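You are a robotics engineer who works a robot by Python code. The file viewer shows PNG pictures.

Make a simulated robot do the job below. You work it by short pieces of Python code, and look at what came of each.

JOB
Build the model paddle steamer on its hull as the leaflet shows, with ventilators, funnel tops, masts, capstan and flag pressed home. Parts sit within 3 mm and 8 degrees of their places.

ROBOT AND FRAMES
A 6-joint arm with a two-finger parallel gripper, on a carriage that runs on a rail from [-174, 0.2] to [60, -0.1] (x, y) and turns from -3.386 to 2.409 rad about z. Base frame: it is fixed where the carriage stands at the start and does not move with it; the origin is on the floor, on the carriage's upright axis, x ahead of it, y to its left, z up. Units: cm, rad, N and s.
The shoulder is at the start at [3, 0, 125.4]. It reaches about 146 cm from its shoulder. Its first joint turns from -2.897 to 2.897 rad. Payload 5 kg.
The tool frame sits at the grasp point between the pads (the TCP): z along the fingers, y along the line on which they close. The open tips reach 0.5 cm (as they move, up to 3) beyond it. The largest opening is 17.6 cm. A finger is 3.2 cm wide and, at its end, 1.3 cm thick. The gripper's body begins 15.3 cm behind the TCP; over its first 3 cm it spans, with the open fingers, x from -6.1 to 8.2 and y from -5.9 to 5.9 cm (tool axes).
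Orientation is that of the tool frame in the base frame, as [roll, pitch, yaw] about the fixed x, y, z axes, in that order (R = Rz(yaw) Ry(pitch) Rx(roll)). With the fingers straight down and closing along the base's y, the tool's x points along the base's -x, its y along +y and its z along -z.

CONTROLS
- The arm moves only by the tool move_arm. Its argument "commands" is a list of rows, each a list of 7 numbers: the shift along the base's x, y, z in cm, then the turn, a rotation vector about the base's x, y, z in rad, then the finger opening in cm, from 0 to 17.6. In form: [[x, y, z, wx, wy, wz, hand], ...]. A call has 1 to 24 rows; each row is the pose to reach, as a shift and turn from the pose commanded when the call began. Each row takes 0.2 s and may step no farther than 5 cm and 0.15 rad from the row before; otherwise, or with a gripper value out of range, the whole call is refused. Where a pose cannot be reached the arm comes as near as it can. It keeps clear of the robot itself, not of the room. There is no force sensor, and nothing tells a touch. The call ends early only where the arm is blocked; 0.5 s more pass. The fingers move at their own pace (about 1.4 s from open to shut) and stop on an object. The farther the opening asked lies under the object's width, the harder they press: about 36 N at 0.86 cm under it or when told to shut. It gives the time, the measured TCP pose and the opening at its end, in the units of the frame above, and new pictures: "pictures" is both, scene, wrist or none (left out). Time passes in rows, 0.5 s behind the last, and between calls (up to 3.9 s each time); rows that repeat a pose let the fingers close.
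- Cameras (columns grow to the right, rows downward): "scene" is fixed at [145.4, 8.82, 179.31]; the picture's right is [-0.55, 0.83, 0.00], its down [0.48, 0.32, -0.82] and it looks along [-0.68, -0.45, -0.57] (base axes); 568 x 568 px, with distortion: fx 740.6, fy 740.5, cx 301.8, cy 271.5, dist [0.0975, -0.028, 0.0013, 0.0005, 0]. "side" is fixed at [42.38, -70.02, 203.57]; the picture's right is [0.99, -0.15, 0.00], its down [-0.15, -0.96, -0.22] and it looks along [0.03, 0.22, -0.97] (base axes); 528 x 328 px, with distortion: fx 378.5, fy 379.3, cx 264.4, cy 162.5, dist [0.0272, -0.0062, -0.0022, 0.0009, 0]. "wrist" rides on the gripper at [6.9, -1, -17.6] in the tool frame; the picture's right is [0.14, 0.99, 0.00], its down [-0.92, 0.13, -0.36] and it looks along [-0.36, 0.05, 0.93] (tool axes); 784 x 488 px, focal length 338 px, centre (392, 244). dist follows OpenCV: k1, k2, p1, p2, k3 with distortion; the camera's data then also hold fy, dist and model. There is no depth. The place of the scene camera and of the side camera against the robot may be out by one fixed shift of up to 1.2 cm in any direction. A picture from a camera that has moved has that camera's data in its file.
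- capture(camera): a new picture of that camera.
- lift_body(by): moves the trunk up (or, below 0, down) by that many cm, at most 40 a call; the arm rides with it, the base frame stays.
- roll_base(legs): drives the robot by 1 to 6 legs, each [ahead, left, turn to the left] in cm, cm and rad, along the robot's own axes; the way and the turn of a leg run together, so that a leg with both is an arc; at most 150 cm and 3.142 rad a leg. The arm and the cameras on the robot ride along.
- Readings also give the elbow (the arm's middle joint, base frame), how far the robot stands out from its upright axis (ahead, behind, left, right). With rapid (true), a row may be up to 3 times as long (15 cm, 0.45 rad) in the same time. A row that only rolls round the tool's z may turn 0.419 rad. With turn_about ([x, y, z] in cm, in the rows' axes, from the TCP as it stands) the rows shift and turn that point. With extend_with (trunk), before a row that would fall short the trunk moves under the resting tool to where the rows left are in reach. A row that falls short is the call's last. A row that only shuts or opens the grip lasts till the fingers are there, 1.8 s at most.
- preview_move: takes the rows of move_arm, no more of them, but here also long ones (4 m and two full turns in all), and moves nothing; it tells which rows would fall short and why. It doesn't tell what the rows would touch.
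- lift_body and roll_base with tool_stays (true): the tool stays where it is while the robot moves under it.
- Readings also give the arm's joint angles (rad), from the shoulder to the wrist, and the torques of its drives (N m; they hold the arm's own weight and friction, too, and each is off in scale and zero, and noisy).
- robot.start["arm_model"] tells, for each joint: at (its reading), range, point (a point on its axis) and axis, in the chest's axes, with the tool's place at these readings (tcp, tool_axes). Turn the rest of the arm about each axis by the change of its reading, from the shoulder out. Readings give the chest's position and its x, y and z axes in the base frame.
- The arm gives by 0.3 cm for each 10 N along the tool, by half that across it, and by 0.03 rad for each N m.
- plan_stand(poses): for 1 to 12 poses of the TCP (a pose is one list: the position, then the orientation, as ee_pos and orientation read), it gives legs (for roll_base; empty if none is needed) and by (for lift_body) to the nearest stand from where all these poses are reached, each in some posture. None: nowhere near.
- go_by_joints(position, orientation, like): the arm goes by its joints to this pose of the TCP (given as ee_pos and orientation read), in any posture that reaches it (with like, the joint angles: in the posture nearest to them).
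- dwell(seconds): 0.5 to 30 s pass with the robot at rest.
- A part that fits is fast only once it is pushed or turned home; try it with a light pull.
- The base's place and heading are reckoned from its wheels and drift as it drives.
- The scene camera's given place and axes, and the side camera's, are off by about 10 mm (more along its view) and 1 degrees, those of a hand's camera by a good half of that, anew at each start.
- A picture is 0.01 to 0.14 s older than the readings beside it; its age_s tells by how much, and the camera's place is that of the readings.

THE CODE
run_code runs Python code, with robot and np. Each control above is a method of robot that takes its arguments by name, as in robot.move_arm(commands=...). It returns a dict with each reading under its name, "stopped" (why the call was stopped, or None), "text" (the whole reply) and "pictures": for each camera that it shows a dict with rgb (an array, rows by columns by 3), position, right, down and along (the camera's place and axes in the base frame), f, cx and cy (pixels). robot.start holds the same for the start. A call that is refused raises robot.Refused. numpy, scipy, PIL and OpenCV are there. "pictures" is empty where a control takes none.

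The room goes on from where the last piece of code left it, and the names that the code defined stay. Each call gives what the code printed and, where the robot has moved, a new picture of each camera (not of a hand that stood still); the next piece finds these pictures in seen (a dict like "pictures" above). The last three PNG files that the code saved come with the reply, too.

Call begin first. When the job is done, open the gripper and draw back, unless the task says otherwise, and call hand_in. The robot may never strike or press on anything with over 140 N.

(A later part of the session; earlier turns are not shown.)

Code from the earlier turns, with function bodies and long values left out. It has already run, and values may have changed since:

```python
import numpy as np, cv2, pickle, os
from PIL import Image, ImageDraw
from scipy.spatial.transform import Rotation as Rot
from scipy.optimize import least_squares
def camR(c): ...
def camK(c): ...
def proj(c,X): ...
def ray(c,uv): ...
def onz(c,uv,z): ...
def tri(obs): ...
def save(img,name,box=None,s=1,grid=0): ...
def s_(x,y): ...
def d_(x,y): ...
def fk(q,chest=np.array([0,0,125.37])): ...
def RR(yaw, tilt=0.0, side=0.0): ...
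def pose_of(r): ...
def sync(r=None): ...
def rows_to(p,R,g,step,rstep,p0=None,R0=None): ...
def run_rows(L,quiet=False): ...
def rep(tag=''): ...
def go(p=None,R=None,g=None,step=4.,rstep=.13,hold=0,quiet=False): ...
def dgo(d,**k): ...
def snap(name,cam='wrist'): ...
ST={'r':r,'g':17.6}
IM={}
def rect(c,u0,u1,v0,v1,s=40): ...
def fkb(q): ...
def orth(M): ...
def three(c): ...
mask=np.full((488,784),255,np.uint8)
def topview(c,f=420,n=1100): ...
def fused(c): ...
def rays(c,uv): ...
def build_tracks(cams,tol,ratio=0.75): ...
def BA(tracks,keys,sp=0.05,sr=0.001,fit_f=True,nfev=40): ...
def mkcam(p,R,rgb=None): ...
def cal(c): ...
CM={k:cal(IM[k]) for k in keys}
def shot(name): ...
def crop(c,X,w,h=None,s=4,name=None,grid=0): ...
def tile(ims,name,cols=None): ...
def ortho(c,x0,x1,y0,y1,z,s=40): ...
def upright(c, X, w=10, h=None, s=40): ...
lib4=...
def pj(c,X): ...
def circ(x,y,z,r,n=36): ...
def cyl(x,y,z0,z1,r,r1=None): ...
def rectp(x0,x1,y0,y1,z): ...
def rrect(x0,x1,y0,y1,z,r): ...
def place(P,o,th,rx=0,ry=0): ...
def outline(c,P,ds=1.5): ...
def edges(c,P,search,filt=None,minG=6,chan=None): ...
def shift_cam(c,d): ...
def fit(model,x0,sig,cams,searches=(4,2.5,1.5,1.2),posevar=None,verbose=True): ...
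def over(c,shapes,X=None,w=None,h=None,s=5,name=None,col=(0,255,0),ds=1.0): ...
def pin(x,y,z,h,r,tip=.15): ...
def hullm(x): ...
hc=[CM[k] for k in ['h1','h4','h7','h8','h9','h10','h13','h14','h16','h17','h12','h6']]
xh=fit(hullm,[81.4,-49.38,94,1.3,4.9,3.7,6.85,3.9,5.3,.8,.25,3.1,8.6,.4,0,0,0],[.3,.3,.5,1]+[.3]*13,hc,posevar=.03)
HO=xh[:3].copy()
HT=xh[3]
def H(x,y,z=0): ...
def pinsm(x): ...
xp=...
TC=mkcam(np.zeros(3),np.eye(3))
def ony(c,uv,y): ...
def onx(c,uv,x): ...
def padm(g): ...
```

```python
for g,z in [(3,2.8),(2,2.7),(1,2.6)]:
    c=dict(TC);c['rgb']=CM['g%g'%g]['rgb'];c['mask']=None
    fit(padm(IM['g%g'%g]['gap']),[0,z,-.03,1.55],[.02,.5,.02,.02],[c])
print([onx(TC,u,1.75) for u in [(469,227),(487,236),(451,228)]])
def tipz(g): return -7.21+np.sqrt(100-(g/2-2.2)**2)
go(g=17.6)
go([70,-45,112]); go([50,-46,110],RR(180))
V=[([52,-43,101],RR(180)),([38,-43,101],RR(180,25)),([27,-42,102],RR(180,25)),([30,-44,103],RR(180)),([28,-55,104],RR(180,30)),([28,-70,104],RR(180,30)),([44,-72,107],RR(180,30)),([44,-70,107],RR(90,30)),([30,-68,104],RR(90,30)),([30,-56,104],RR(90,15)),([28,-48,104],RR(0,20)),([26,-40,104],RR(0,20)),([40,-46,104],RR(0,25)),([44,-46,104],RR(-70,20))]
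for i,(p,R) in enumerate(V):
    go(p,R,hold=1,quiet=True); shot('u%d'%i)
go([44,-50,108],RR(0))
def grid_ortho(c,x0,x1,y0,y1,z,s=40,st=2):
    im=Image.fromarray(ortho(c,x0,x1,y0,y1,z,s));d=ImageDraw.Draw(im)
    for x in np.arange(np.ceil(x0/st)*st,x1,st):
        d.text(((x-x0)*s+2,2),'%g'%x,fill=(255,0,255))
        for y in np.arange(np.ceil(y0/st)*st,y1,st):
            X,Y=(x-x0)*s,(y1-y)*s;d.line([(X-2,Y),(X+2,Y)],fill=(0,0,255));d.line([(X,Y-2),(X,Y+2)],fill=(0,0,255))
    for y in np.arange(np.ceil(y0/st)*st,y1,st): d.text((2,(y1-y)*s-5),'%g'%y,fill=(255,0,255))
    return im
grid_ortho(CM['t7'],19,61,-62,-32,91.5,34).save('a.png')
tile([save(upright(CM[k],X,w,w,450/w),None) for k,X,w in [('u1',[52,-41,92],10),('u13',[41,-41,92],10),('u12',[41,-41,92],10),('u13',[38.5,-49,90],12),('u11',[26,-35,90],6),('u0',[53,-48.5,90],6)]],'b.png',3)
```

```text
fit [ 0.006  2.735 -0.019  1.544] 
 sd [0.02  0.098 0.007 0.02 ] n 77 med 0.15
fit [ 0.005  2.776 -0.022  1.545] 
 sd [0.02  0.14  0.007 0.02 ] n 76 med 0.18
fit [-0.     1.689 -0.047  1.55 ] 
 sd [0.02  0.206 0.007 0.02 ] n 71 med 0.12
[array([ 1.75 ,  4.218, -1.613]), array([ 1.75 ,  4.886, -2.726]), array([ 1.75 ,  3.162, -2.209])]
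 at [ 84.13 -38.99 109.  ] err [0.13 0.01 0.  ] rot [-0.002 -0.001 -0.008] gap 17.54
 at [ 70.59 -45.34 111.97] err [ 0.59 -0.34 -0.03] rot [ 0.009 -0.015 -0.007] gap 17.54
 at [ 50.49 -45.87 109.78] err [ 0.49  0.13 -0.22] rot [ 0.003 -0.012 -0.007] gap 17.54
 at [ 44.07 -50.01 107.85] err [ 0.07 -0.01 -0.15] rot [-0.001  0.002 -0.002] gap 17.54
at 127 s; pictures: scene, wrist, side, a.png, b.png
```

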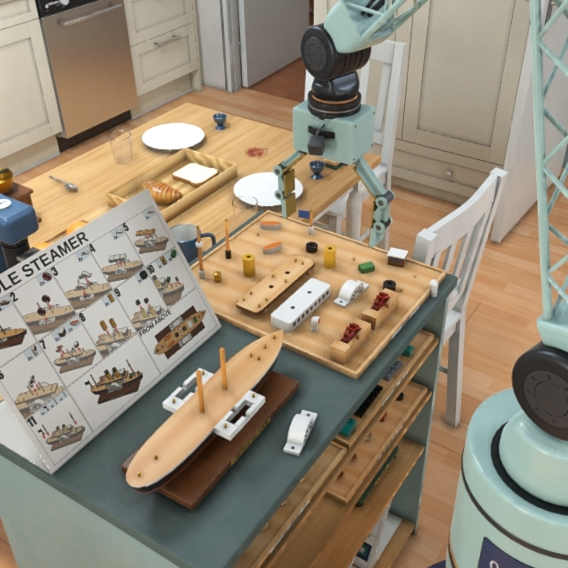

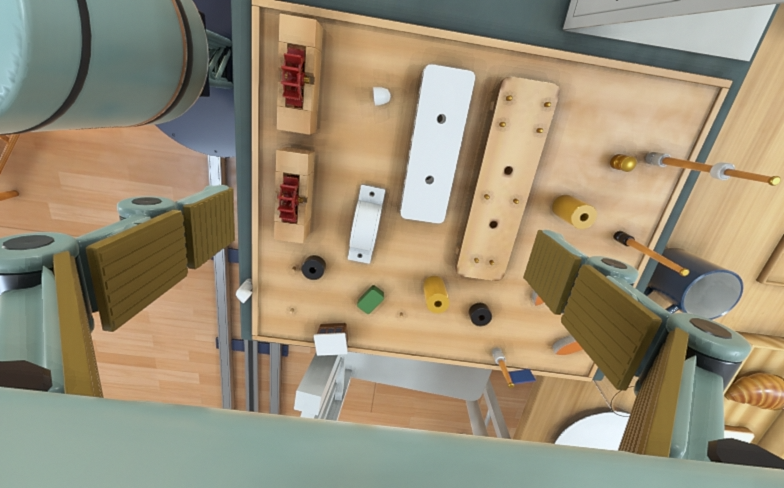

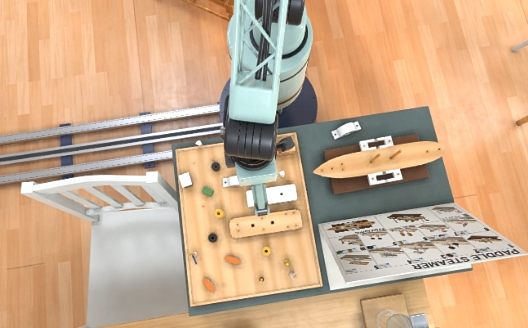

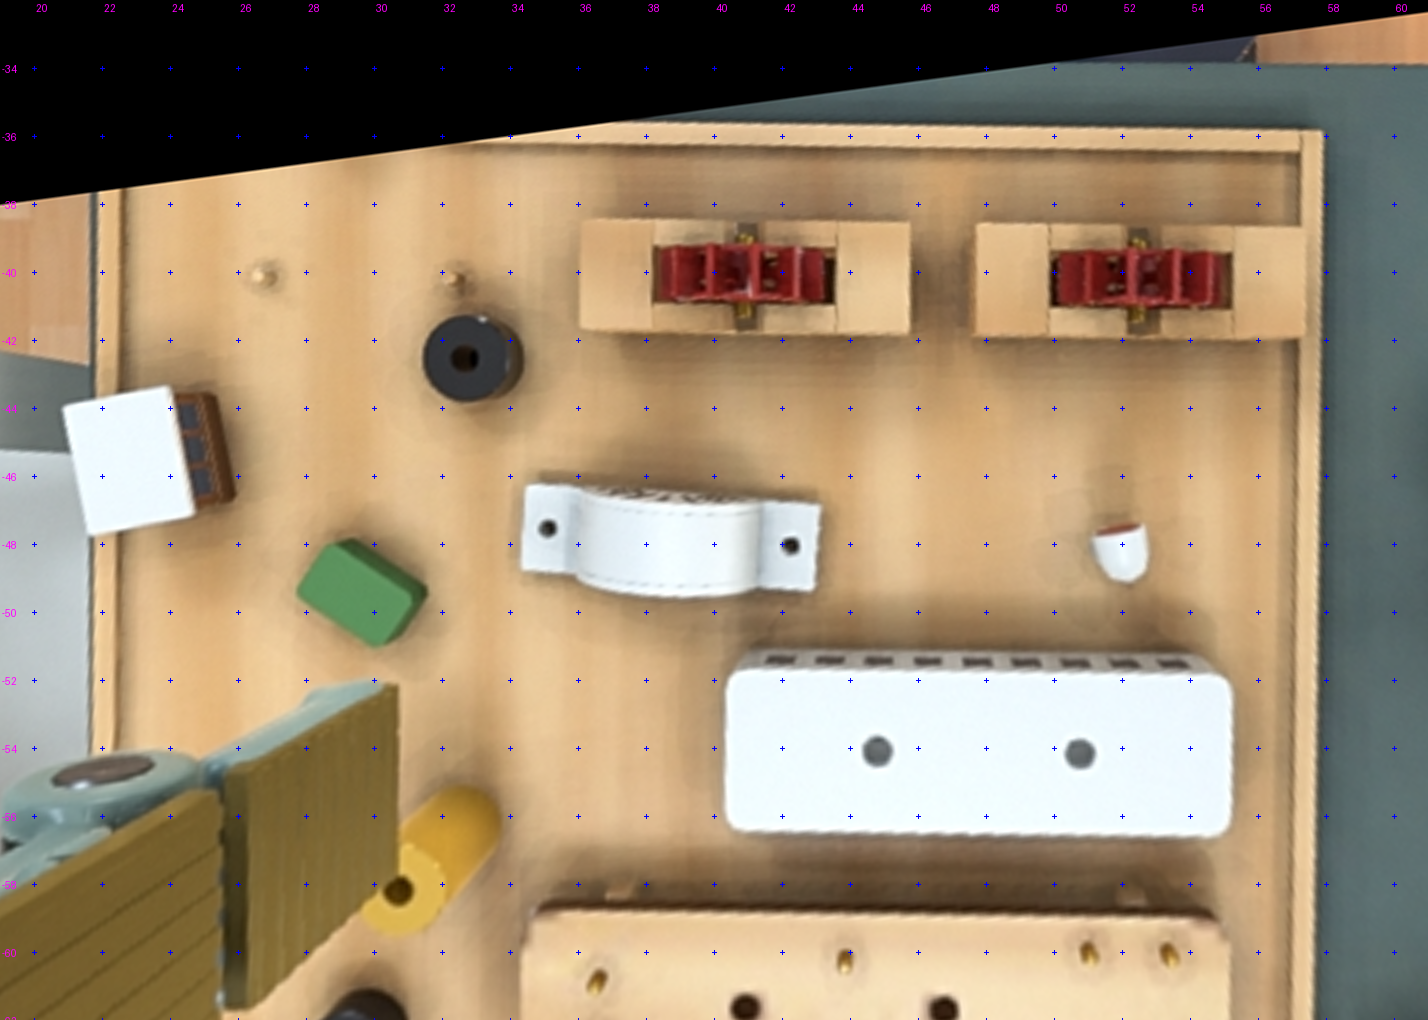

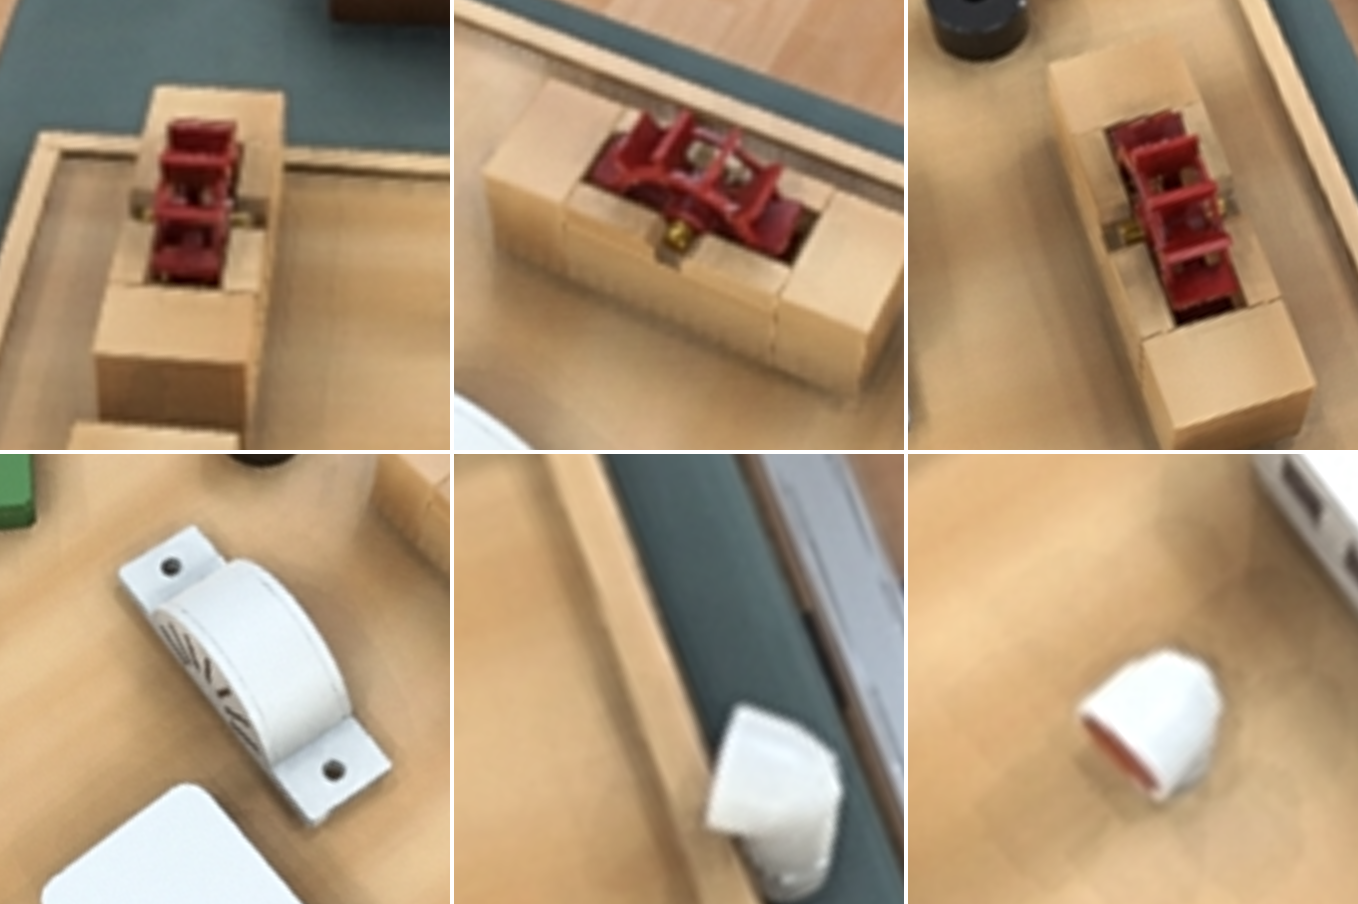

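```python
TK=[k for k in CM if k[0] in 'tu']
def vis(X,keys=None,maxd=36,n=10):
    L=[]
    for k in keys or TK:
        c=CM[k];u=pj(c,np.array(X,float))[0];d=np.linalg.norm(np.array(X)-c['position'])
        if (np.array(X)-c['position'])@c['along']>0 and 30<u[0]<754 and 25<u[1]<370 and mask[int(u[1]),int(u[0])] and d<maxd: L.append((d,k))
    return [k for d,k in sorted(L)[:n]]
def cams(ks): return [CM[k] for k in ks]
def block(x):
    ox,oy,oz,th,L,W,wl,ww=x
    return [(place(rectp(-L,L,-W,W,0),[ox,oy,oz],th),{'minG':3}),(place(rectp(-wl,wl,-ww,ww,0),[ox,oy,oz],th),{'filt':lambda X,c:np.abs(X[:,0]-ox)>wl-.3})]
ims=[]
BK=[]
for o in ([41.0,-40.2,91.9],[52.4,-40.3,91.9]):
    ks=vis(o);x=fit(block,o+[-.5,4.8,1.6,2.6,.85],[.3,.3,.5,2,.2,.2,.2,.2],cams(ks),posevar=.03);BK.append(x);ims+=[over(c,block(x),o,170,170,2) for c in fit.cams[:2]]
def house(x):
    ox,oy,oz,th,L,W,r,hx,hr,off,h=x
    return [place(rrect(-L+off,L+off,-W,W,0,r),[ox,oy,oz],th),place(circ(hx,0,0,hr),[ox,oy,oz],th),place(circ(-hx,0,0,hr),[ox,oy,oz],th),(place(np.r_[rrect(-L+off,L+off,-W,W,0,r),rrect(-L+off,L+off,-W,W,-h,r)],[ox,oy,oz],th),{'filt':lambda X,c:X[:,2]<oz-h+.02})]
o=[47.75,-54.0,91.9];ks=vis(o);xd=fit(house,o+[-.5,7.4,2.35,.7,3,.43,0,3],[.3,.3,.5,2]+[.3]*7,cams(ks),posevar=.03);ims+=[over(c,house(xd),o,240,240,340/240) for c in fit.cams[:4]]
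def arch(R,zc,y):
    a=np.linspace(0,np.pi,30);P=np.c_[R*np.cos(a),np.full(30,y),zc+R*np.sin(a)];return P[P[:,2]>=0]
def pbox(x):
    ox,oy,oz,th,L,W,hx,hr,R,zc,t=x
    fl=lambda X,c:np.linalg.norm(X[:,:2]-[ox,oy],axis=1)>R+.45
    return [(place(rectp(-L,L,-W,W,0),[ox,oy,oz],th),{'filt':fl}),place(circ(hx,0,0,hr),[ox,oy,oz],th),place(circ(-hx,0,0,hr),[ox,oy,oz],th),
      (place(np.r_[arch(R,zc,W),arch(R,zc,-W)],[ox,oy,oz],th),{'filt':lambda X,c:X[:,2]>oz+.8}),
      (place(np.r_[rectp(-L,L,-W,W,0),rectp(-L,L,-W,W,-t)],[ox,oy,oz],th),{'filt':lambda X,c:X[:,2]<oz-t+.02})]
a=onz(CM['t7'],pj(CM['t7'],np.array([35.1,-47.5,91.5]))[0],89.4);b=onz(CM['t7'],pj(CM['t7'],np.array([42.25,-48.03,91.5]))[0],89.4);o=list((a+b)/2);print(a,b)
ks=vis(o);xb1=fit(pbox,o+[-4.2,4.6,1.35,3.8,.27,3.0,-.6,.5],[.3,.3,.5,2]+[.3]*7,cams(ks),posevar=.03);ims+=[over(c,pbox(xb1),o,170,170,2) for c in fit.cams[:4]]
tile(ims,'a.png',4)
```

```text
fit [ 40.977 -40.16   91.999   0.009   4.786   1.623   2.659   0.828] 
 sd [0.012 0.014 0.032 1.434 0.033 0.117 0.017 0.066] n 1844 med 0.25
fit [ 52.461 -40.298  92.058  -0.351   4.769   1.621   2.654   0.82 ] 
 sd [0.019 0.024 0.066 1.445 0.031 0.117 0.016 0.066] n 1064 med 0.24
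fit [ 47.819 -54.192  91.297  -0.663   7.494   2.397   0.634   2.996   0.442   0.      2.337] 
 sd [0.013 0.012 0.029 0.037 0.007 0.005 0.016 0.005 0.003 0.005 0.011] n 3759 med 0.1
[ 34.433 -47.792  89.4  ] [ 42.038 -48.356  89.4  ]
fit [ 38.305 -48.096  89.508  -4.038   4.59    1.348   3.795   0.273   2.883  -0.549   0.492] 
 sd [0.014 0.014 0.037 0.052 0.006 0.004 0.007 0.004 0.037 0.063 0.025] n 1583 med 0.12
at 127 s; pictures: a.png
```

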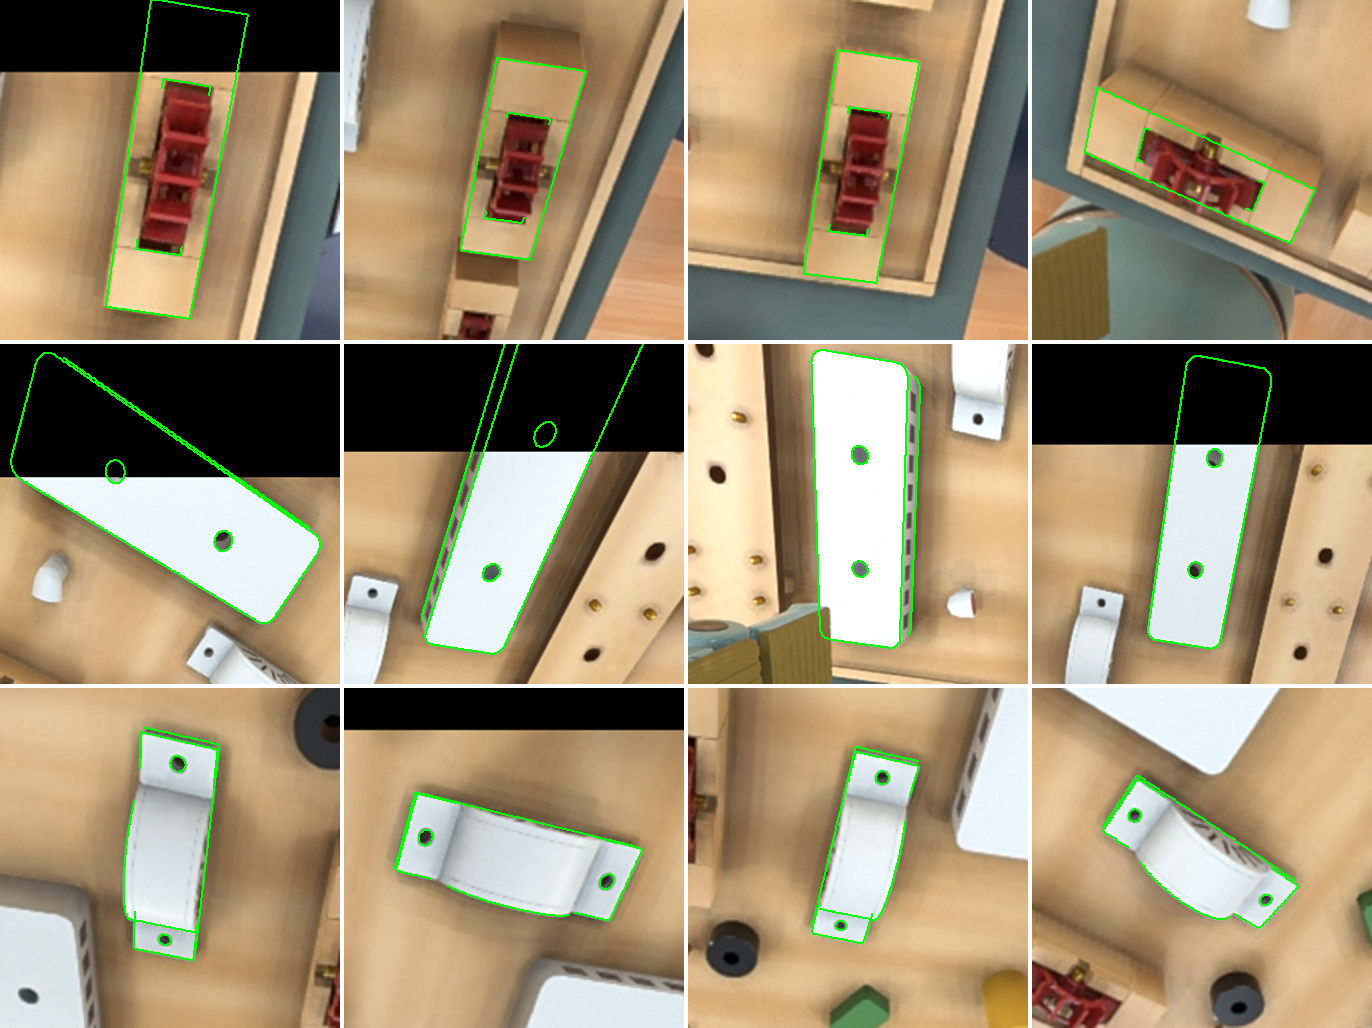

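```python
lib4=lib4.replace("if len(h)<2: return np.zeros((0,2)),np.zeros((0,2)),np.zeros((0,3))","outline.a=np.zeros((0,3))\n    if len(h)<2: return np.zeros((0,2)),np.zeros((0,2)),np.zeros((0,3))")
lib4=lib4.replace("    return pts,n,H3[i]+","    outline.a=np.c_[hi[i],np.roll(hi,-1)[i],t]\n    return pts,n,H3[i]+")
lib4=lib4.replace("pts,n=pts[ok],n[ok]\n    if not len(pts): return pts,n,np.zeros(0)","pts,n,A=pts[ok],n[ok],outline.a[ok]\n    if not len(pts): return pts,n,np.zeros(0),A")
lib4=lib4.replace("np.minimum(gm[ok]/25,1)","np.minimum(gm[ok]/25,1),A[ok]")
lib4=lib4.replace("[((n@pj(c,P).T).max(1)-(n*u).sum(1)) for (P,o),(u,n,w) in zip(M,Ec) if len(u)]","[((ipt(pj(c,P),A)-u)*n).sum(1) for (P,o),(u,n,w,A) in zip(M,Ec) if len(u)]").replace("for u,n,w in Ec","for u,n,w,A in Ec")
lib4+='''
def ipt(u,A): return u[A[:,0].astype(int)]*(1-A[:,2:])+u[A[:,1].astype(int)]*A[:,2:]
'''
exec(lib4)
xh=fit(hullm,xh,[.3,.3,.5,1]+[.3]*13,hc,posevar=.03);HO=xh[:3].copy();HT=xh[3]
BK=[fit(block,x,[.3,.3,.5,2,.2,.2,.2,.2],cams(vis(x[:3])),posevar=.03) for x in BK]
xd=fit(house,xd,[.3,.3,.5,2]+[.3]*7,cams(vis(xd[:3])),posevar=.03)
xb1=fit(pbox,xb1,[.3,.3,.5,2]+[.3]*7,cams(vis(xb1[:3])),posevar=.03)
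grid_ortho(CM['t5'],19,59,-82,-55,90.6,34).save('a.png')
HK=[k for k in CM if k[0]=='h']
tile([grid_ortho(CM['h16'],63,78,-43,-33,88.7,40,1),grid_ortho(CM['h14'],63,78,-43,-33,88.7,40,1)],'b.png')
```

```text
fit [ 81.354 -49.352  94.55    1.334   4.812   3.587   6.714   3.802   5.103   0.771   0.22    3.001   8.668   0.379   0.      0.      0.   ] 
 sd [0.01  0.01  0.026 0.017 0.005 0.005 0.006 0.004 0.005 0.015 0.003 0.003 0.013 0.001 0.3   0.3   0.3  ] n 4645 med 0.11
fit [ 40.979 -40.143  91.992  -0.646   4.789   1.614   2.661   0.836] 
 sd [0.012 0.014 0.032 0.04  0.005 0.003 0.005 0.007] n 1883 med 0.19
fit [ 52.463 -40.29   92.045  -0.636   4.772   1.623   2.655   0.824] 
 sd [0.019 0.024 0.065 0.056 0.011 0.005 0.008 0.011] n 1066 med 0.24
fit [ 47.812 -54.197  91.298  -0.643   7.498   2.406   0.657   2.995   0.441  -0.001   2.335] 
 sd [0.013 0.013 0.031 0.021 0.007 0.003 0.013 0.005 0.003 0.005 0.011] n 3501 med 0.09
Traceback (most recent call last):
  File "code21", line 13, in <module>
    xb1=fit(pbox,xb1,[.3,.3,.5,2]+[.3]*7,cams(vis(xb1[:3])),posevar=.03)
IndexError: index 48 is out of bounds for axis 0 with size 48
at 127 s; pictures: none, as the robot has not moved
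```

```python
def arch(R,zc,y):
    a0=np.arcsin(np.clip(-zc/R,-1,1));a=np.linspace(a0,np.pi-a0,30);return np.c_[R*np.cos(a),np.full(30,y),zc+R*np.sin(a)]
xb1=fit(pbox,xb1,[.3,.3,.5,2]+[.3]*7,cams(vis(xb1[:3])),posevar=.03)
grid_ortho(CM['t5'],19,59,-82,-55,90.6,34).save('a.png')
HK=[k for k in CM if k[0]=='h']
tile([grid_ortho(CM['h16'],66,80,-43,-33,88.7,40,1),grid_ortho(CM['h14'],66,80,-43,-33,88.7,40,1)],'b.png')
```

```text
fit [ 38.303 -48.092  89.511  -4.16    4.592   1.357   3.796   0.273   2.906  -0.604   0.001] 
 sd [0.014 0.014 0.036 0.032 0.005 0.002 0.007 0.004 0.037 0.059 0.013] n 2198 med 0.09
at 127 s; pictures: a.png, b.png
```

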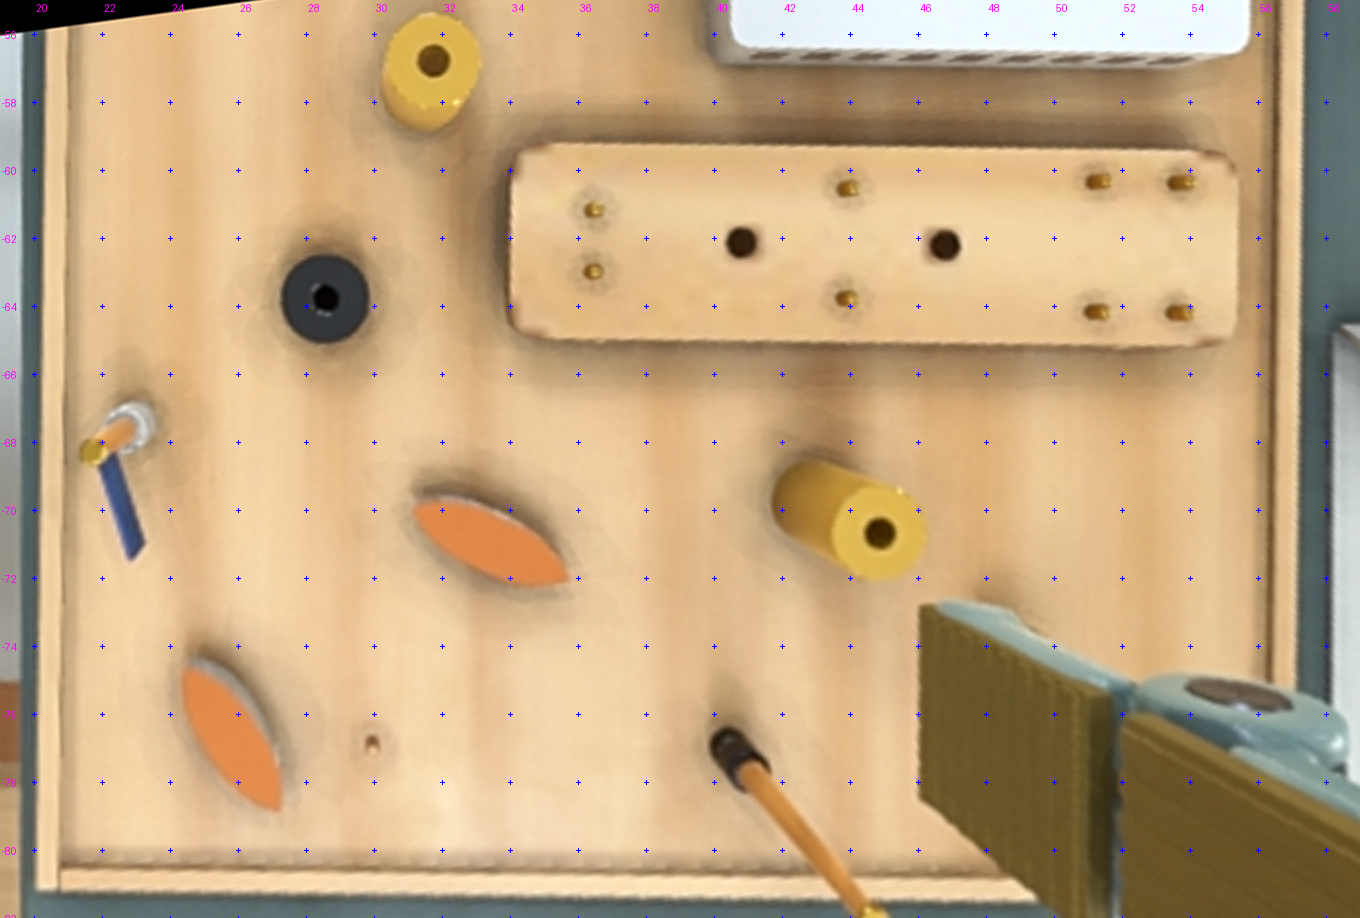

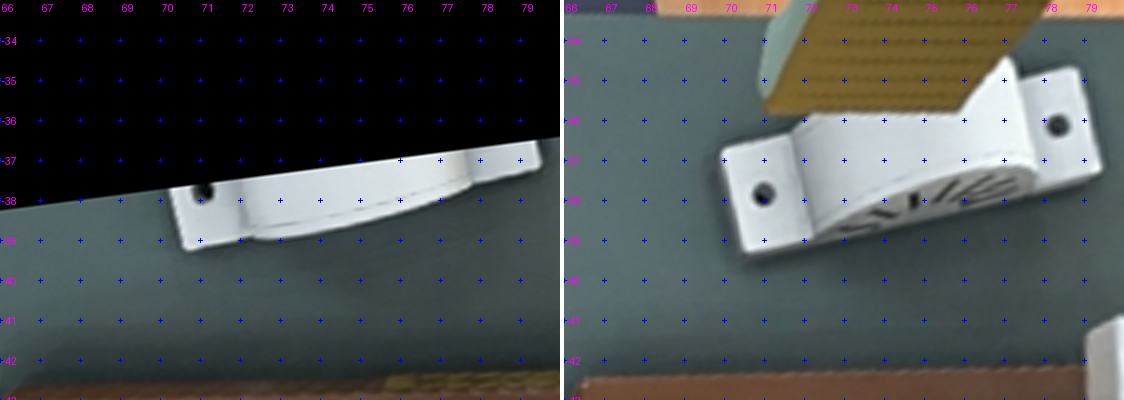

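```python
lib5=r'''
def tipz(g): return -7.21+np.sqrt(100-(g/2-2.2)**2)
def look(name='now'):
    c=shot(name); return c
def perr(c,p,R): return c['p']-p,Rot.from_matrix(c['R']@R.T).as_rotvec()
def servo(p,R=None,g=None,tol=.05,rtol=.003,n=5,gain=1.,name='now',verbose=True,keep=True,step=4.,ztol=None):
    p=np.array(p,float);R=ST.get('wantR',ST['R']) if R is None else R;ST['wantR']=R
    dp,dr=(ST.get('dp',np.zeros(3)),ST.get('dr',np.zeros(3))) if keep else (np.zeros(3),np.zeros(3))
    for i in range(n):
        go(p+dp,Rot.from_rotvec(dr).as_matrix()@R,g,hold=1,quiet=True,step=step);c=look(name);e,er=perr(c,p,R)
        ok=np.abs(e[:2]).max()<tol and abs(e[2])<(ztol or 2*tol) and np.abs(er).max()<rtol
        if verbose>1 or (verbose and (ok or i==n-1)): print(' servo',i,'p',c['p'],'e',e,'er',er,'off',dp,'gap',c['gap'])
        if ok or i==n-1: break
        dp=np.clip(dp-gain*e,-.9,.9);dr=np.clip(dr-gain*er,-.03,.03)
    ST['dp'],ST['dr']=dp,dr
    return c
def travel(p,R,z=None,g=None):
    z=z or 113;p=np.array(p,float);ST['dp']=np.zeros(3);ST['dr']=np.zeros(3);g=ST['g'] if g is None else g
    q=ST['p'].copy();L=[]
    if q[2]<z: q[2]=z;L+=rows_to(q,ST['R'],ST['g'],3,.13)
    y0=np.degrees(np.arctan2(ST['R'][1,0],ST['R'][0,0]));y1=np.degrees(np.arctan2(R[1,0],R[0,0]))
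    y0=(y0+90)%360-90;y1=(y1+90)%360-90
    top=np.array([p[0],p[1],max(z,p[2])]);mid=(q+top)/2
    d=mid[:2]-[59,0];mid[:2]=np.array([59,0])+d*max(1,48/np.linalg.norm(d));Rm=RR((y0+y1)/2)
    L+=rows_to(mid,Rm,g,4,.13,q,ST['R'])+rows_to(top,R,g,4,.13,mid,Rm)
    if p[2]<top[2]: L+=[L[-1]]+rows_to(p,R,g,3,.13,top,R)
    ST['wantR']=R
    return run_rows(L,True)
'''
exec(lib5)
W1=BK[1];R=RR(180+W1[3])
travel([W1[0],W1[1],101],R,110,3.4)
c=servo([W1[0],W1[1],99],R,verbose=2,n=6)
c=servo([W1[0],W1[1],97.5],R,verbose=2,n=6)
print(ST['r']['joint angles'])
over(c,block(W1),W1[:3],220,220,4,'a.png')
```

```text
servo 0 p [ 52.676 -40.246  98.87 ] e [ 0.213  0.043 -0.13 ] er [ 0.002  0.002 -0.005] off [0. 0. 0.] gap 3.36
 servo 1 p [ 52.553 -40.242  98.925] e [ 0.09   0.048 -0.075] er [ 0.002  0.001 -0.004] off [-0.213 -0.043  0.13 ] gap 3.36
 servo 2 p [ 52.448 -40.312  99.151] e [-0.014 -0.022  0.151] er [-0.006 -0.004  0.005] off [-0.303 -0.091  0.204] gap 3.36
 servo 3 p [ 52.403 -40.247  98.952] e [-0.059  0.043 -0.048] er [0.002 0.002 0.005] off [-0.289 -0.069  0.053] gap 3.36
 servo 4 p [ 52.43  -40.327  98.979] e [-0.033 -0.037 -0.021] er [ 0.002  0.001 -0.004] off [-0.23  -0.112  0.101] gap 3.36
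 servo 5 p [ 52.495 -40.295  98.981] e [ 0.032 -0.006 -0.019] er [ 0.001  0.002 -0.004] off [-0.197 -0.075  0.121] gap 3.36
 servo 0 p [ 52.414 -40.426  97.509] e [-0.049 -0.136  0.009] er [ 0.002  0.002 -0.004] off [-0.197 -0.075  0.121] gap 3.36
 servo 1 p [ 52.489 -40.205  97.475] e [ 0.027  0.084 -0.025] er [-0.006 -0.003  0.004] off [-0.148  0.062  0.112] gap 3.36
 servo 2 p [ 52.449 -40.208  97.573] e [-0.014  0.082  0.073] er [ 0.002  0.002 -0.005] off [-0.174 -0.023  0.137] gap 3.36
 servo 3 p [ 52.527 -40.434  97.572] e [ 0.064 -0.144  0.072] er [0.002 0.001 0.004] off [-0.16  -0.105  0.064] gap 3.36
 servo 4 p [ 52.37  -40.255  97.403] e [-0.093  0.035 -0.097] er [0.002 0.    0.004] off [-0.225  0.039 -0.008] gap 3.36
 servo 5 p [ 52.599 -40.171  97.458] e [ 0.136  0.118 -0.042] er [-0.006 -0.003 -0.004] off [-0.131  0.005  0.089] gap 3.36
[1.742, 0.166, 0.0, 2.506, 0.01, 0.464, -1.726]
at 141 s; pictures: scene, wrist, side, a.png
```

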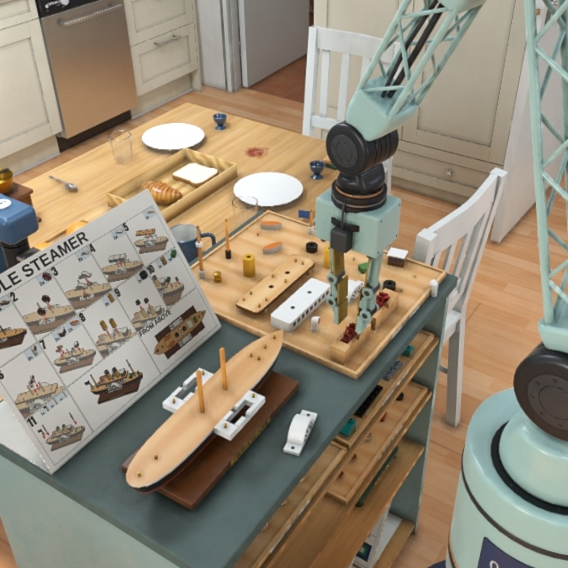

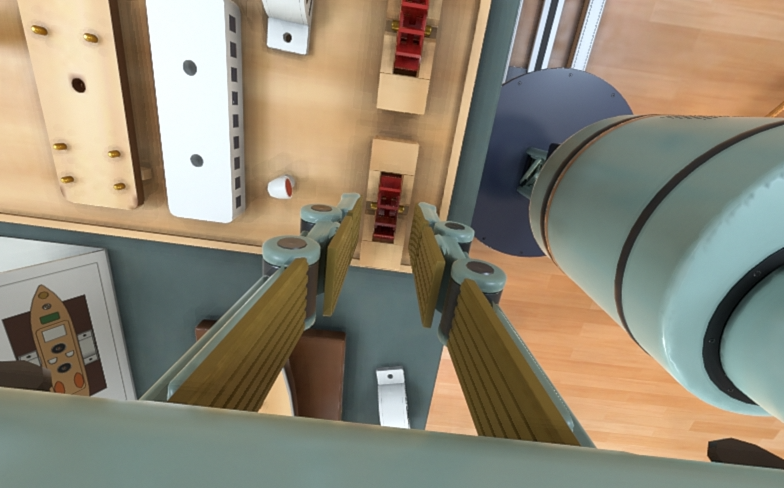

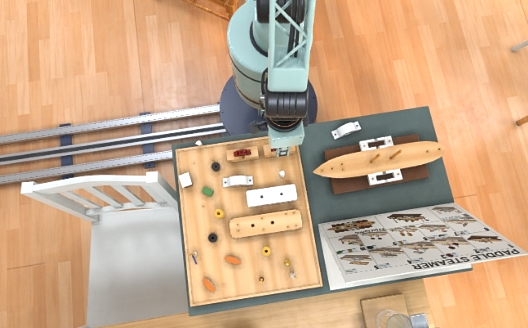

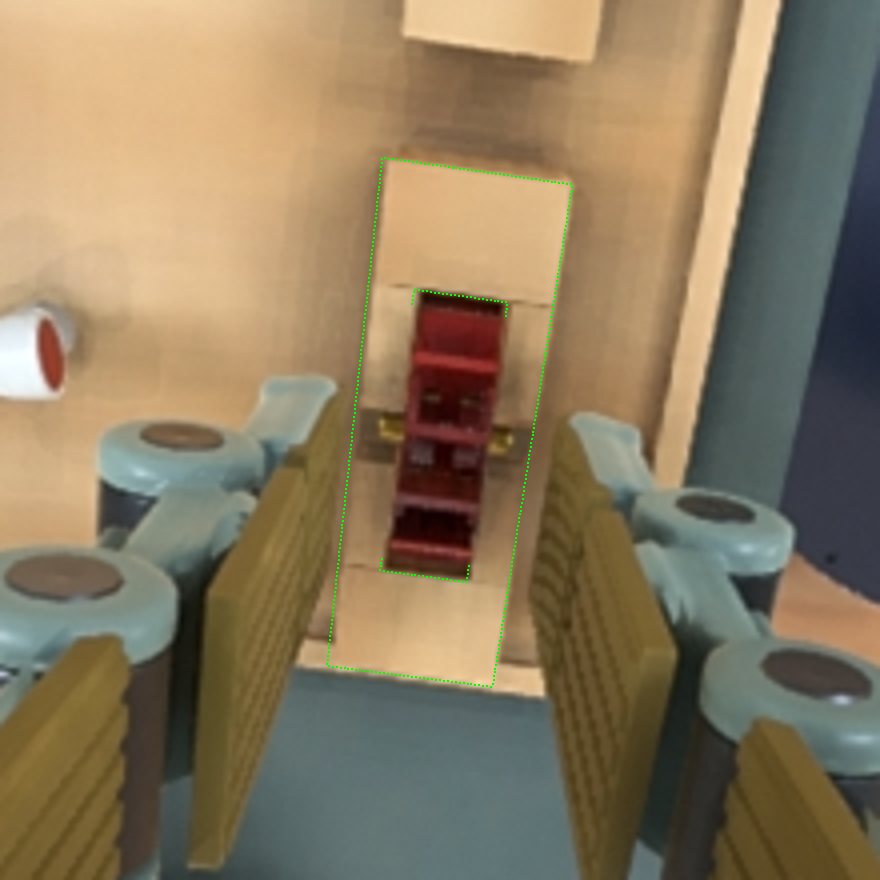

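```python
lib5+=r'''
JI=[0,1,3,4,5,6]
def ik(p,R,q0):
    q=np.array(q0,float);rr=ST['r'];cp=np.array(rr['chest position']);cR=orth(np.array(rr['chest axes']).T)
    def f(v):
        q[JI]=v;a,b=fk(q,np.zeros(3));return np.r_[cR@a+cp-p,30*Rot.from_matrix(cR@b@R.T).as_rotvec()]
    q[JI]=least_squares(f,q[JI].copy()).x;return q.copy()
'''
exec(lib5)
R=RR(180)
go([52,-46,106],R,quiet=True)
def log(tag):
    c=look();q=np.array(c and IM['now']['q']);qc=ik(ST['p'],ST['R'],q);e,er=perr(c,ST['p'],ST['R'])
    print(tag,'qc',np.round(qc[JI]*1000).astype(int),'dq',np.round((q-qc)[JI]*1000,1),'e',e,'er',np.round(er*1000,1))
log('start')
for t in (1,3):
    ST['r']=robot.dwell(seconds=t);log('dwell')
for ax,n,s in [(0,5,.08),(0,5,-.08),(1,4,.08),(1,4,-.08),(2,6,-.4)]:
    for i in range(n):
        d=np.zeros(3);d[ax]=s;dgo(d,hold=1,quiet=True);log('%d %+.2f'%(ax,s))
```

```text
start qc [ 1734   114  2300     0   727 -1724] dq [-9.5  3.2  3.6 -3.2 -4.1 17.1] e [ 0.239  0.057 -0.335] er [ 2.6  1.7 -6.4]
dwell qc [ 1733   115  2300     0   727 -1724] dq [-7.4  2.5  6.1 -2.1 -8.2 14.9] e [ 0.228  0.125 -0.367] er [-0.4 -0.2 -5.9]
dwell qc [ 1733   115  2300     0   727 -1724] dq [-7.4  2.5  6.1 -2.1 -8.2 14.9] e [ 0.228  0.126 -0.367] er [-0.3 -0.2 -5.9]
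0 +0.08 qc [ 1732   114  2300     0   727 -1722] dq [-5.7  2.6  3.9 -2.1 -6.2 13.2] e [ 0.145  0.051 -0.317] er [-0.4  0.3 -6.7]
0 +0.08 qc [ 1730   114  2300     0   727 -1721] dq [-6.   2.8  1.7 -2.1 -4.1 13.5] e [ 0.16  -0.062 -0.193] er [-0.3  0.3 -6.6]
0 +0.08 qc [ 1729   114  2301     0   727 -1719] dq [-9.6  3.2  1.3 -2.3 -4.  17.3] e [ 0.242 -0.13  -0.301] er [-0.1  1.7 -6.7]
0 +0.08 qc [ 1727   114  2301     0   727 -1717] dq [-7.9  1.   3.3 -2.3 -4.  17.5] e [ 0.19  -0.077 -0.218] er [-0.1  1.6 -7.3]
0 +0.08 qc [ 1725   114  2301     0   727 -1716] dq [-8.1  1.   3.3 -2.3 -4.  17.8] e [ 0.286  0.039 -0.192] er [-0.5  1.6 -6.9]
0 -0.08 qc [ 1727   114  2301     0   727 -1717] dq [-7.7  1.1  1.3 -0.1 -4.  15.3] e [ 0.258 -0.047 -0.171] er [-0.7 -0.3 -7.2]
0 -0.08 qc [ 1728   114  2301     0   727 -1719] dq [-5.5 -0.8  1.3 -0.2 -3.  12.1] e [ 0.222 -0.011 -0.132] er [-1.9 -0.3 -6.2]
0 -0.08 qc [ 1730   114  2300     0   727 -1720] dq [-5.9  1.1 -0.5 -0.  -1.  13.4] e [ 0.187 -0.116 -0.09 ] er [-0.8  0.2 -6.5]
0 -0.08 qc [ 1731   114  2300     0   727 -1722] dq [-3.4 -1.1 -0.3 -0.   0.9 11.9] e [ 0.056 -0.045 -0.001] er [-0.7 -0.1 -6.9]
0 -0.08 qc [ 1733   115  2300     0   727 -1724] dq [-7.4 -1.5  0.1 -2.1  0.8 14.9] e [ 0.175 -0.042 -0.001] er [-0.5  0.7 -5.9]
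1 +0.08 qc [ 1734   113  2301     0   727 -1724] dq [-5.7 -1.5  0.7 -0.1  1.2 12.2] e [ 0.166 -0.011  0.023] er [-0.6 -0.6 -6.5]
1 +0.08 qc [ 1734   112  2303     0   726 -1725] dq [-6.  -2.2  1.1 -2.2 -0.4 14.5] e [ 0.191  0.006 -0.049] er [-2.   1.2 -7.3]
1 +0.08 qc [ 1734   112  2304     0   726 -1725] dq [-8.4 -1.6  2.1 -2.3 -0.2 16. ] e [ 0.252  0.051 -0.019] er [ 0.1  0.9 -6.3]
1 +0.08 qc [ 1735   110  2306     0   726 -1725] dq [-6.7 -2.3  1.5 -0.1  0.2 15.2] e [ 0.2    0.031 -0.011] er [-1.2 -0.4 -7.3]
1 -0.08 qc [ 1734   111  2304     0   726 -1725] dq [-8.5 -1.1  1.7 -2.2  1.9 16. ] e [0.262 0.046 0.007] er [ 0.7  1.4 -6.5]
1 -0.08 qc [ 1734   112  2303     0   726 -1724] dq [-5.8 -2.2  1.1 -0.   1.6 14.3] e [0.197 0.018 0.032] er [-0.1 -0.5 -7.4]
1 -0.08 qc [ 1734   113  2301     0   727 -1724] dq [-7.7 -0.5  2.7 -2.1 -0.8 15.2] e [ 0.188  0.061 -0.063] er [ 0.   1.5 -6.5]
1 -0.08 qc [ 1734   115  2300     0   727 -1724] dq [-9.7  0.5  0.2 -2.3 -1.2 17.3] e [ 0.276 -0.034 -0.103] er [-0.5  1.1 -6.6]
2 -0.40 qc [ 1733   119  2305     0   717 -1724] dq [-7.4  0.5  1.2 -2.2 -1.3 14.9] e [ 0.261  0.017 -0.14 ] er [-0.   0.8 -6.4]
2 -0.40 qc [ 1733   124  2310     0   707 -1724] dq [-5.3 -0.3 -0.8 -0.   1.6 13.8] e [ 0.138 -0.087 -0.039] er [-0.1  0.1 -6.9]
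2 -0.40 qc [ 1733   130  2314     0   698 -1724] dq [-7.3  1.3  1.6 -2.2 -1.6 14.9] e [ 0.214 -0.02  -0.132] er [ 0.3  0.5 -6.5]
2 -0.40 qc [ 1733   135  2319     0   688 -1724] dq [-7.4 -1.1  1.1 -2.1  0.3 14.9] e [ 0.239  0.04  -0.03 ] er [-0.1  0.4 -6.3]
2 -0.40 qc [ 1733   140  2324     0   678 -1724] dq [-7.4 -0.1 -0.8 -2.2  1.3 14.9] e [ 0.221 -0.073  0.018] er [-0.6  0.4 -5.8]
2 -0.40 qc [ 1733   145  2328     0   668 -1724] dq [-7.4 -2.4 -1.5 -2.2  4.3 14.9] e [0.241 0.024 0.093] er [-0.2  0.6 -6.6]
at 159 s; pictures: scene, wrist, side
```

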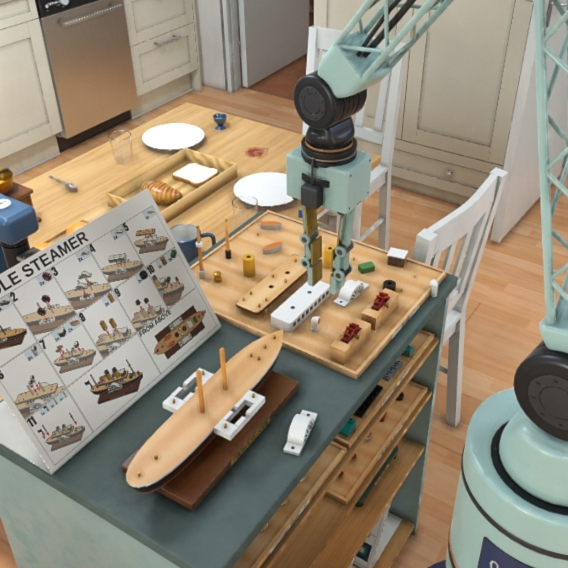

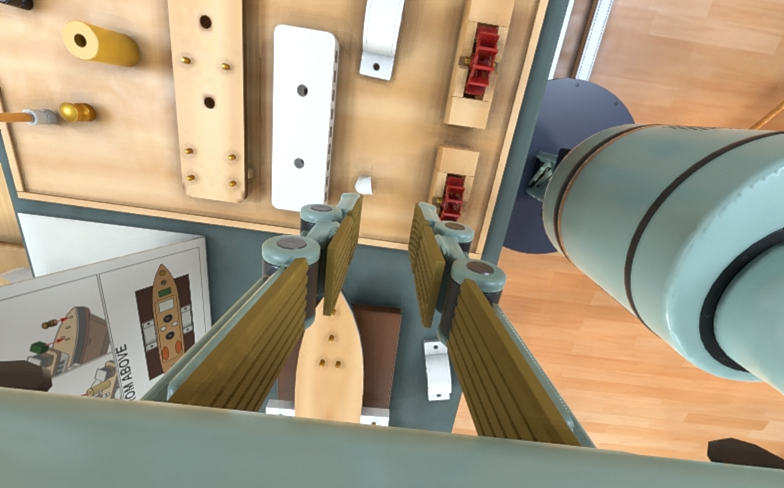

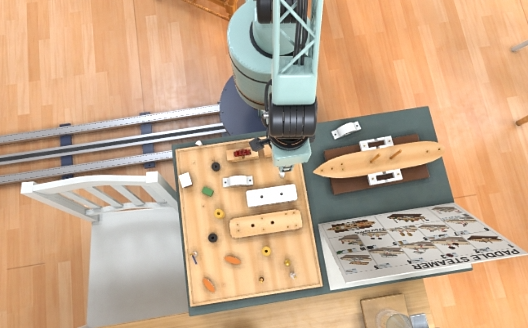

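```python
lib5+=r'''
def servo(p,R=None,g=None,tol=.05,n=5,gain=.8,name='now',verbose=True,step=4.,ztol=.08,rfix=False,loc=None):
    p=np.array(p,float);R=ST['wantR'] if R is None else R;ST['wantR']=R
    dp,dr=ST.get('dp',np.zeros(3)),ST.get('dr',np.zeros(3))
    for i in range(n):
        go(p+dp,Rot.from_rotvec(dr).as_matrix()@R,g,hold=2,quiet=True,step=step);c=look(name)
        if loc: c=CM[name]=loc(c)
        e,er=perr(c,p,R);bad=(np.abs(er)>.0056)&rfix
        ok=np.abs(e[:2]).max()<tol and abs(e[2])<ztol and not bad.any()
        if verbose>1 or (verbose and (ok or i==n-1)): print(' servo',i,'p',c['p'],'e',e,'er',np.round(er*1e3,1),'off',dp,'gap',c['gap'])
        if ok or i==n-1: break
        dp=np.clip(dp-gain*e*(np.abs(e)>np.array([tol,tol,ztol])*.6),-.9,.9);dr=np.clip(dr-np.where(bad,er*.8,0),-.03,.03)
    ST['dp'],ST['dr']=dp,dr
    return c
def grip(g,hold=2):
    go(g=g,hold=hold,quiet=True); print(' grip',g,'->',ST['r']['finger_gap']); return ST['r']['finger_gap']
def tcam(c):
    v=mkcam(np.zeros(3),np.eye(3),c['rgb']);v['gap']=c['gap'];return v
'''
exec(lib5)
R=RR(180+W1[3]);ST['dp']=np.array([-.2,0,.1]);ST['dr']=np.zeros(3)
c=servo([W1[0],W1[1],99],R,rfix=True)
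c=servo([W1[0],W1[1],96.2],R,step=1.5)
c=servo([W1[0],W1[1],95.1],R,step=1,name='w1a')
grip(2.0);grip(1.0)
c=look('w1b');print(c['p'],c['gap'])
tile([over(CM[k],block(W1),W1[:3],160,160,4) for k in ('w1a','w1b')],'a.png')
```

```text
servo 1 p [ 52.434 -40.308  98.942] e [-0.029 -0.018 -0.058] er [ 2.2  0.7 -4.4] off [-0.421 -0.041  0.006] gap 3.36
 servo 1 p [ 52.431 -40.257  96.127] e [-0.031  0.033 -0.073] er [ 2.5  2.  -4.3] off [-0.236 -0.041  0.047] gap 3.36
 servo 1 p [ 52.482 -40.328  95.062] e [ 0.019 -0.038 -0.038] er [ 2.8  0.6 -4.2] off [-0.236 -0.131  0.047] gap 3.36
 grip 2.0 -> 1.95
 grip 1.0 -> 1.53
[ 52.481 -40.322  95.068] 1.53
at 167 s; pictures: scene, wrist, side, a.png
```

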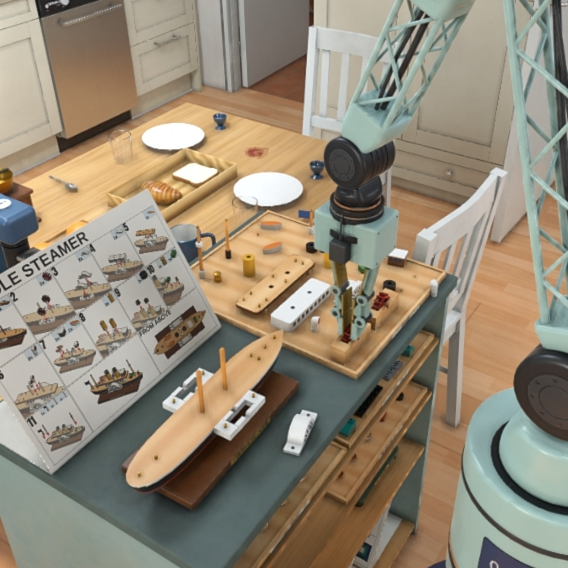

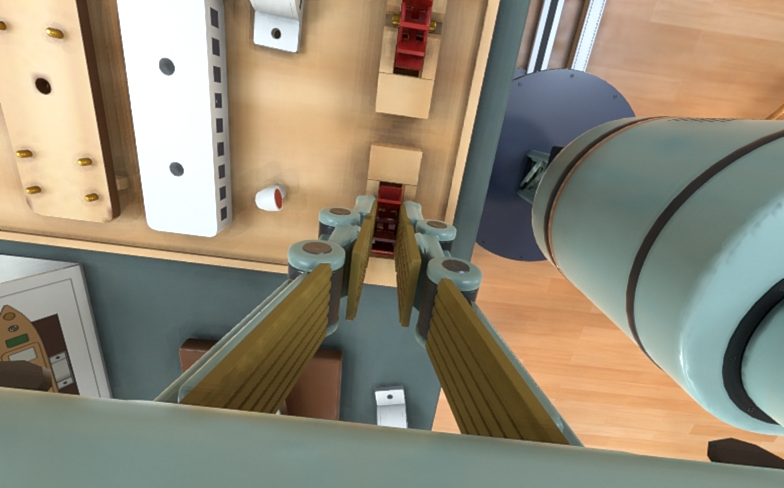

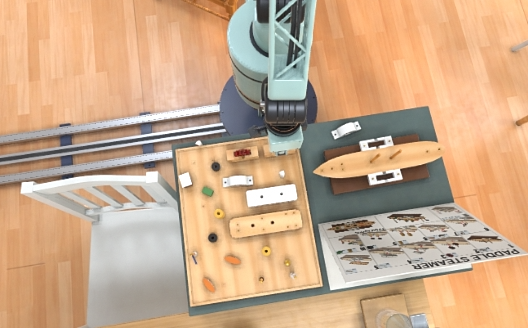

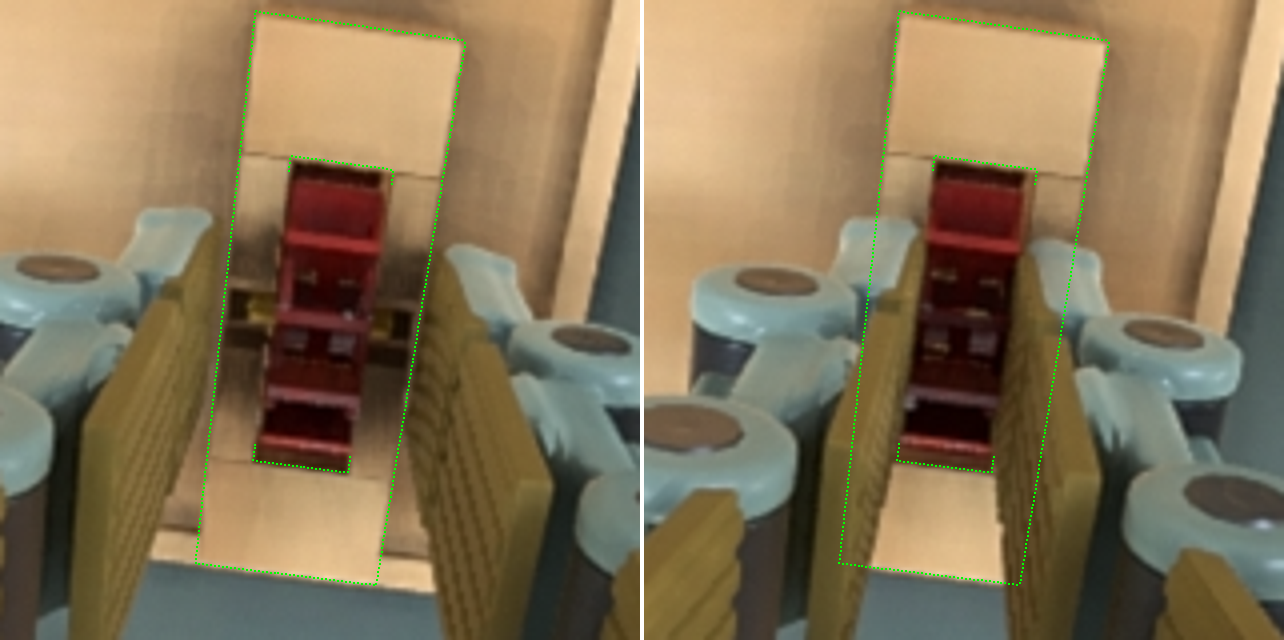

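```python
lib5+=r'''
def box3(x0,x1,y0,y1,z0,z1): return np.r_[rectp(x0,x1,y0,y1,z0),rectp(x0,x1,y0,y1,z1)]
def xcyl(x0,x1,y,z,r):
    a=np.arange(16)*np.pi/8;return np.vstack([np.c_[np.full(16,x),y+r*np.cos(a),z+r*np.sin(a)] for x in (x0,x1)])
def fingers(g):
    t=tipz(g);h=g/2;S=[]
    for s in (1,-1):
        L=[box3(-1.6,1.6,h,h+1.3,t-4.3,t),xcyl(-1.9,1.9,h+1.65,t-4.7,1.1),box3(-1.6,1.6,h+.1,h+1.9,t-9.5,t-4.5),xcyl(-2.1,2.1,h+1.75,t-10,1.1),np.r_[rectp(-1.8,1.8,h+.6,h+2.8,t-10),rectp(-1.8,1.8,2.2,5.4,-16)]]
        S+=[P*[1,s,1]+[0,-.03,0] for P in L]
    return S
def fmask(g,extra=[],dil=4):
    m=np.full((488,784),255,np.uint8);tc=mkcam(np.zeros(3),np.eye(3))
    for P in fingers(g)+extra:
        cv2.fillConvexPoly(m,cv2.convexHull(np.clip(np.round(pj(tc,P)),-3000,3000).astype(np.int32)),0)
    return cv2.erode(m,np.ones((2*dil+1,2*dil+1),np.uint8))
def localize(c,shapes,extra=[],verbose=False,sp=.045):
    c['mask']=fmask(c['gap'],extra)
    fit(lambda x:shapes,[0],[1],[c],searches=(2.5,1.5,1.2),posevar=sp,verbose=verbose)
    v=fit.cams[0];v['dloc']=v['p']-c['p']
    if verbose: print('  loc shift',v['dloc'],fit.d[0][3:])
    return v
'''
exec(lib5)
dgo([0,0,4],step=.8,hold=1);c=look('w1c')
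def hull_shapes(): return hullm(xh)+pinsm(xp)
Rh=RR(180+HT)
travel(H(0,-5.1,10),Rh,110)
held=[box3(-2.6,2.6,-1.3,1.3,.5,6.2)]
c=servo(H(0,-5.1,8),Rh,rfix=True,loc=lambda c:localize(c,hull_shapes(),held,True))
tile([over(tcam(CM['w1c']),fingers(1.53),[0,0,2],240,240,3),over(c,hull_shapes(),H(0,-3,0),240,240,3)],'a.png')
```

```text
at [ 52.47 -40.52  98.98] err [ 0.243 -0.099 -0.167] rot [ 0.005 -0.    -0.004] gap 1.53
fit [0.] 
 sd [1.] n 285 med 0.15
  loc shift [-0.058  0.027 -0.005] [ 0.014 -0.022 -0.003]
fit [0.] 
 sd [1.] n 275 med 0.15
  loc shift [-0.06  -0.006  0.024] [-0.041  0.02   0.054]
fit [0.] 
 sd [1.] n 268 med 0.12
  loc shift [-0.007  0.005 -0.07 ] [-0.064 -0.007  0.021]
fit [0.] 
 sd [1.] n 273 med 0.13
  loc shift [-0.023 -0.006 -0.079] [-0.058  0.026 -0.011]
fit [0.] 
 sd [1.] n 274 med 0.14
  loc shift [-0.015  0.021  0.002] [-0.008  0.016  0.051]
 servo 4 p [ 81.501 -54.452 102.461] e [ 0.029 -0.002 -0.088] er [ 1.9 -0.4 -4.6] off [-0.065  0.057  0.12 ] gap 1.53
at 176 s; pictures: scene, wrist, side, a.png
```

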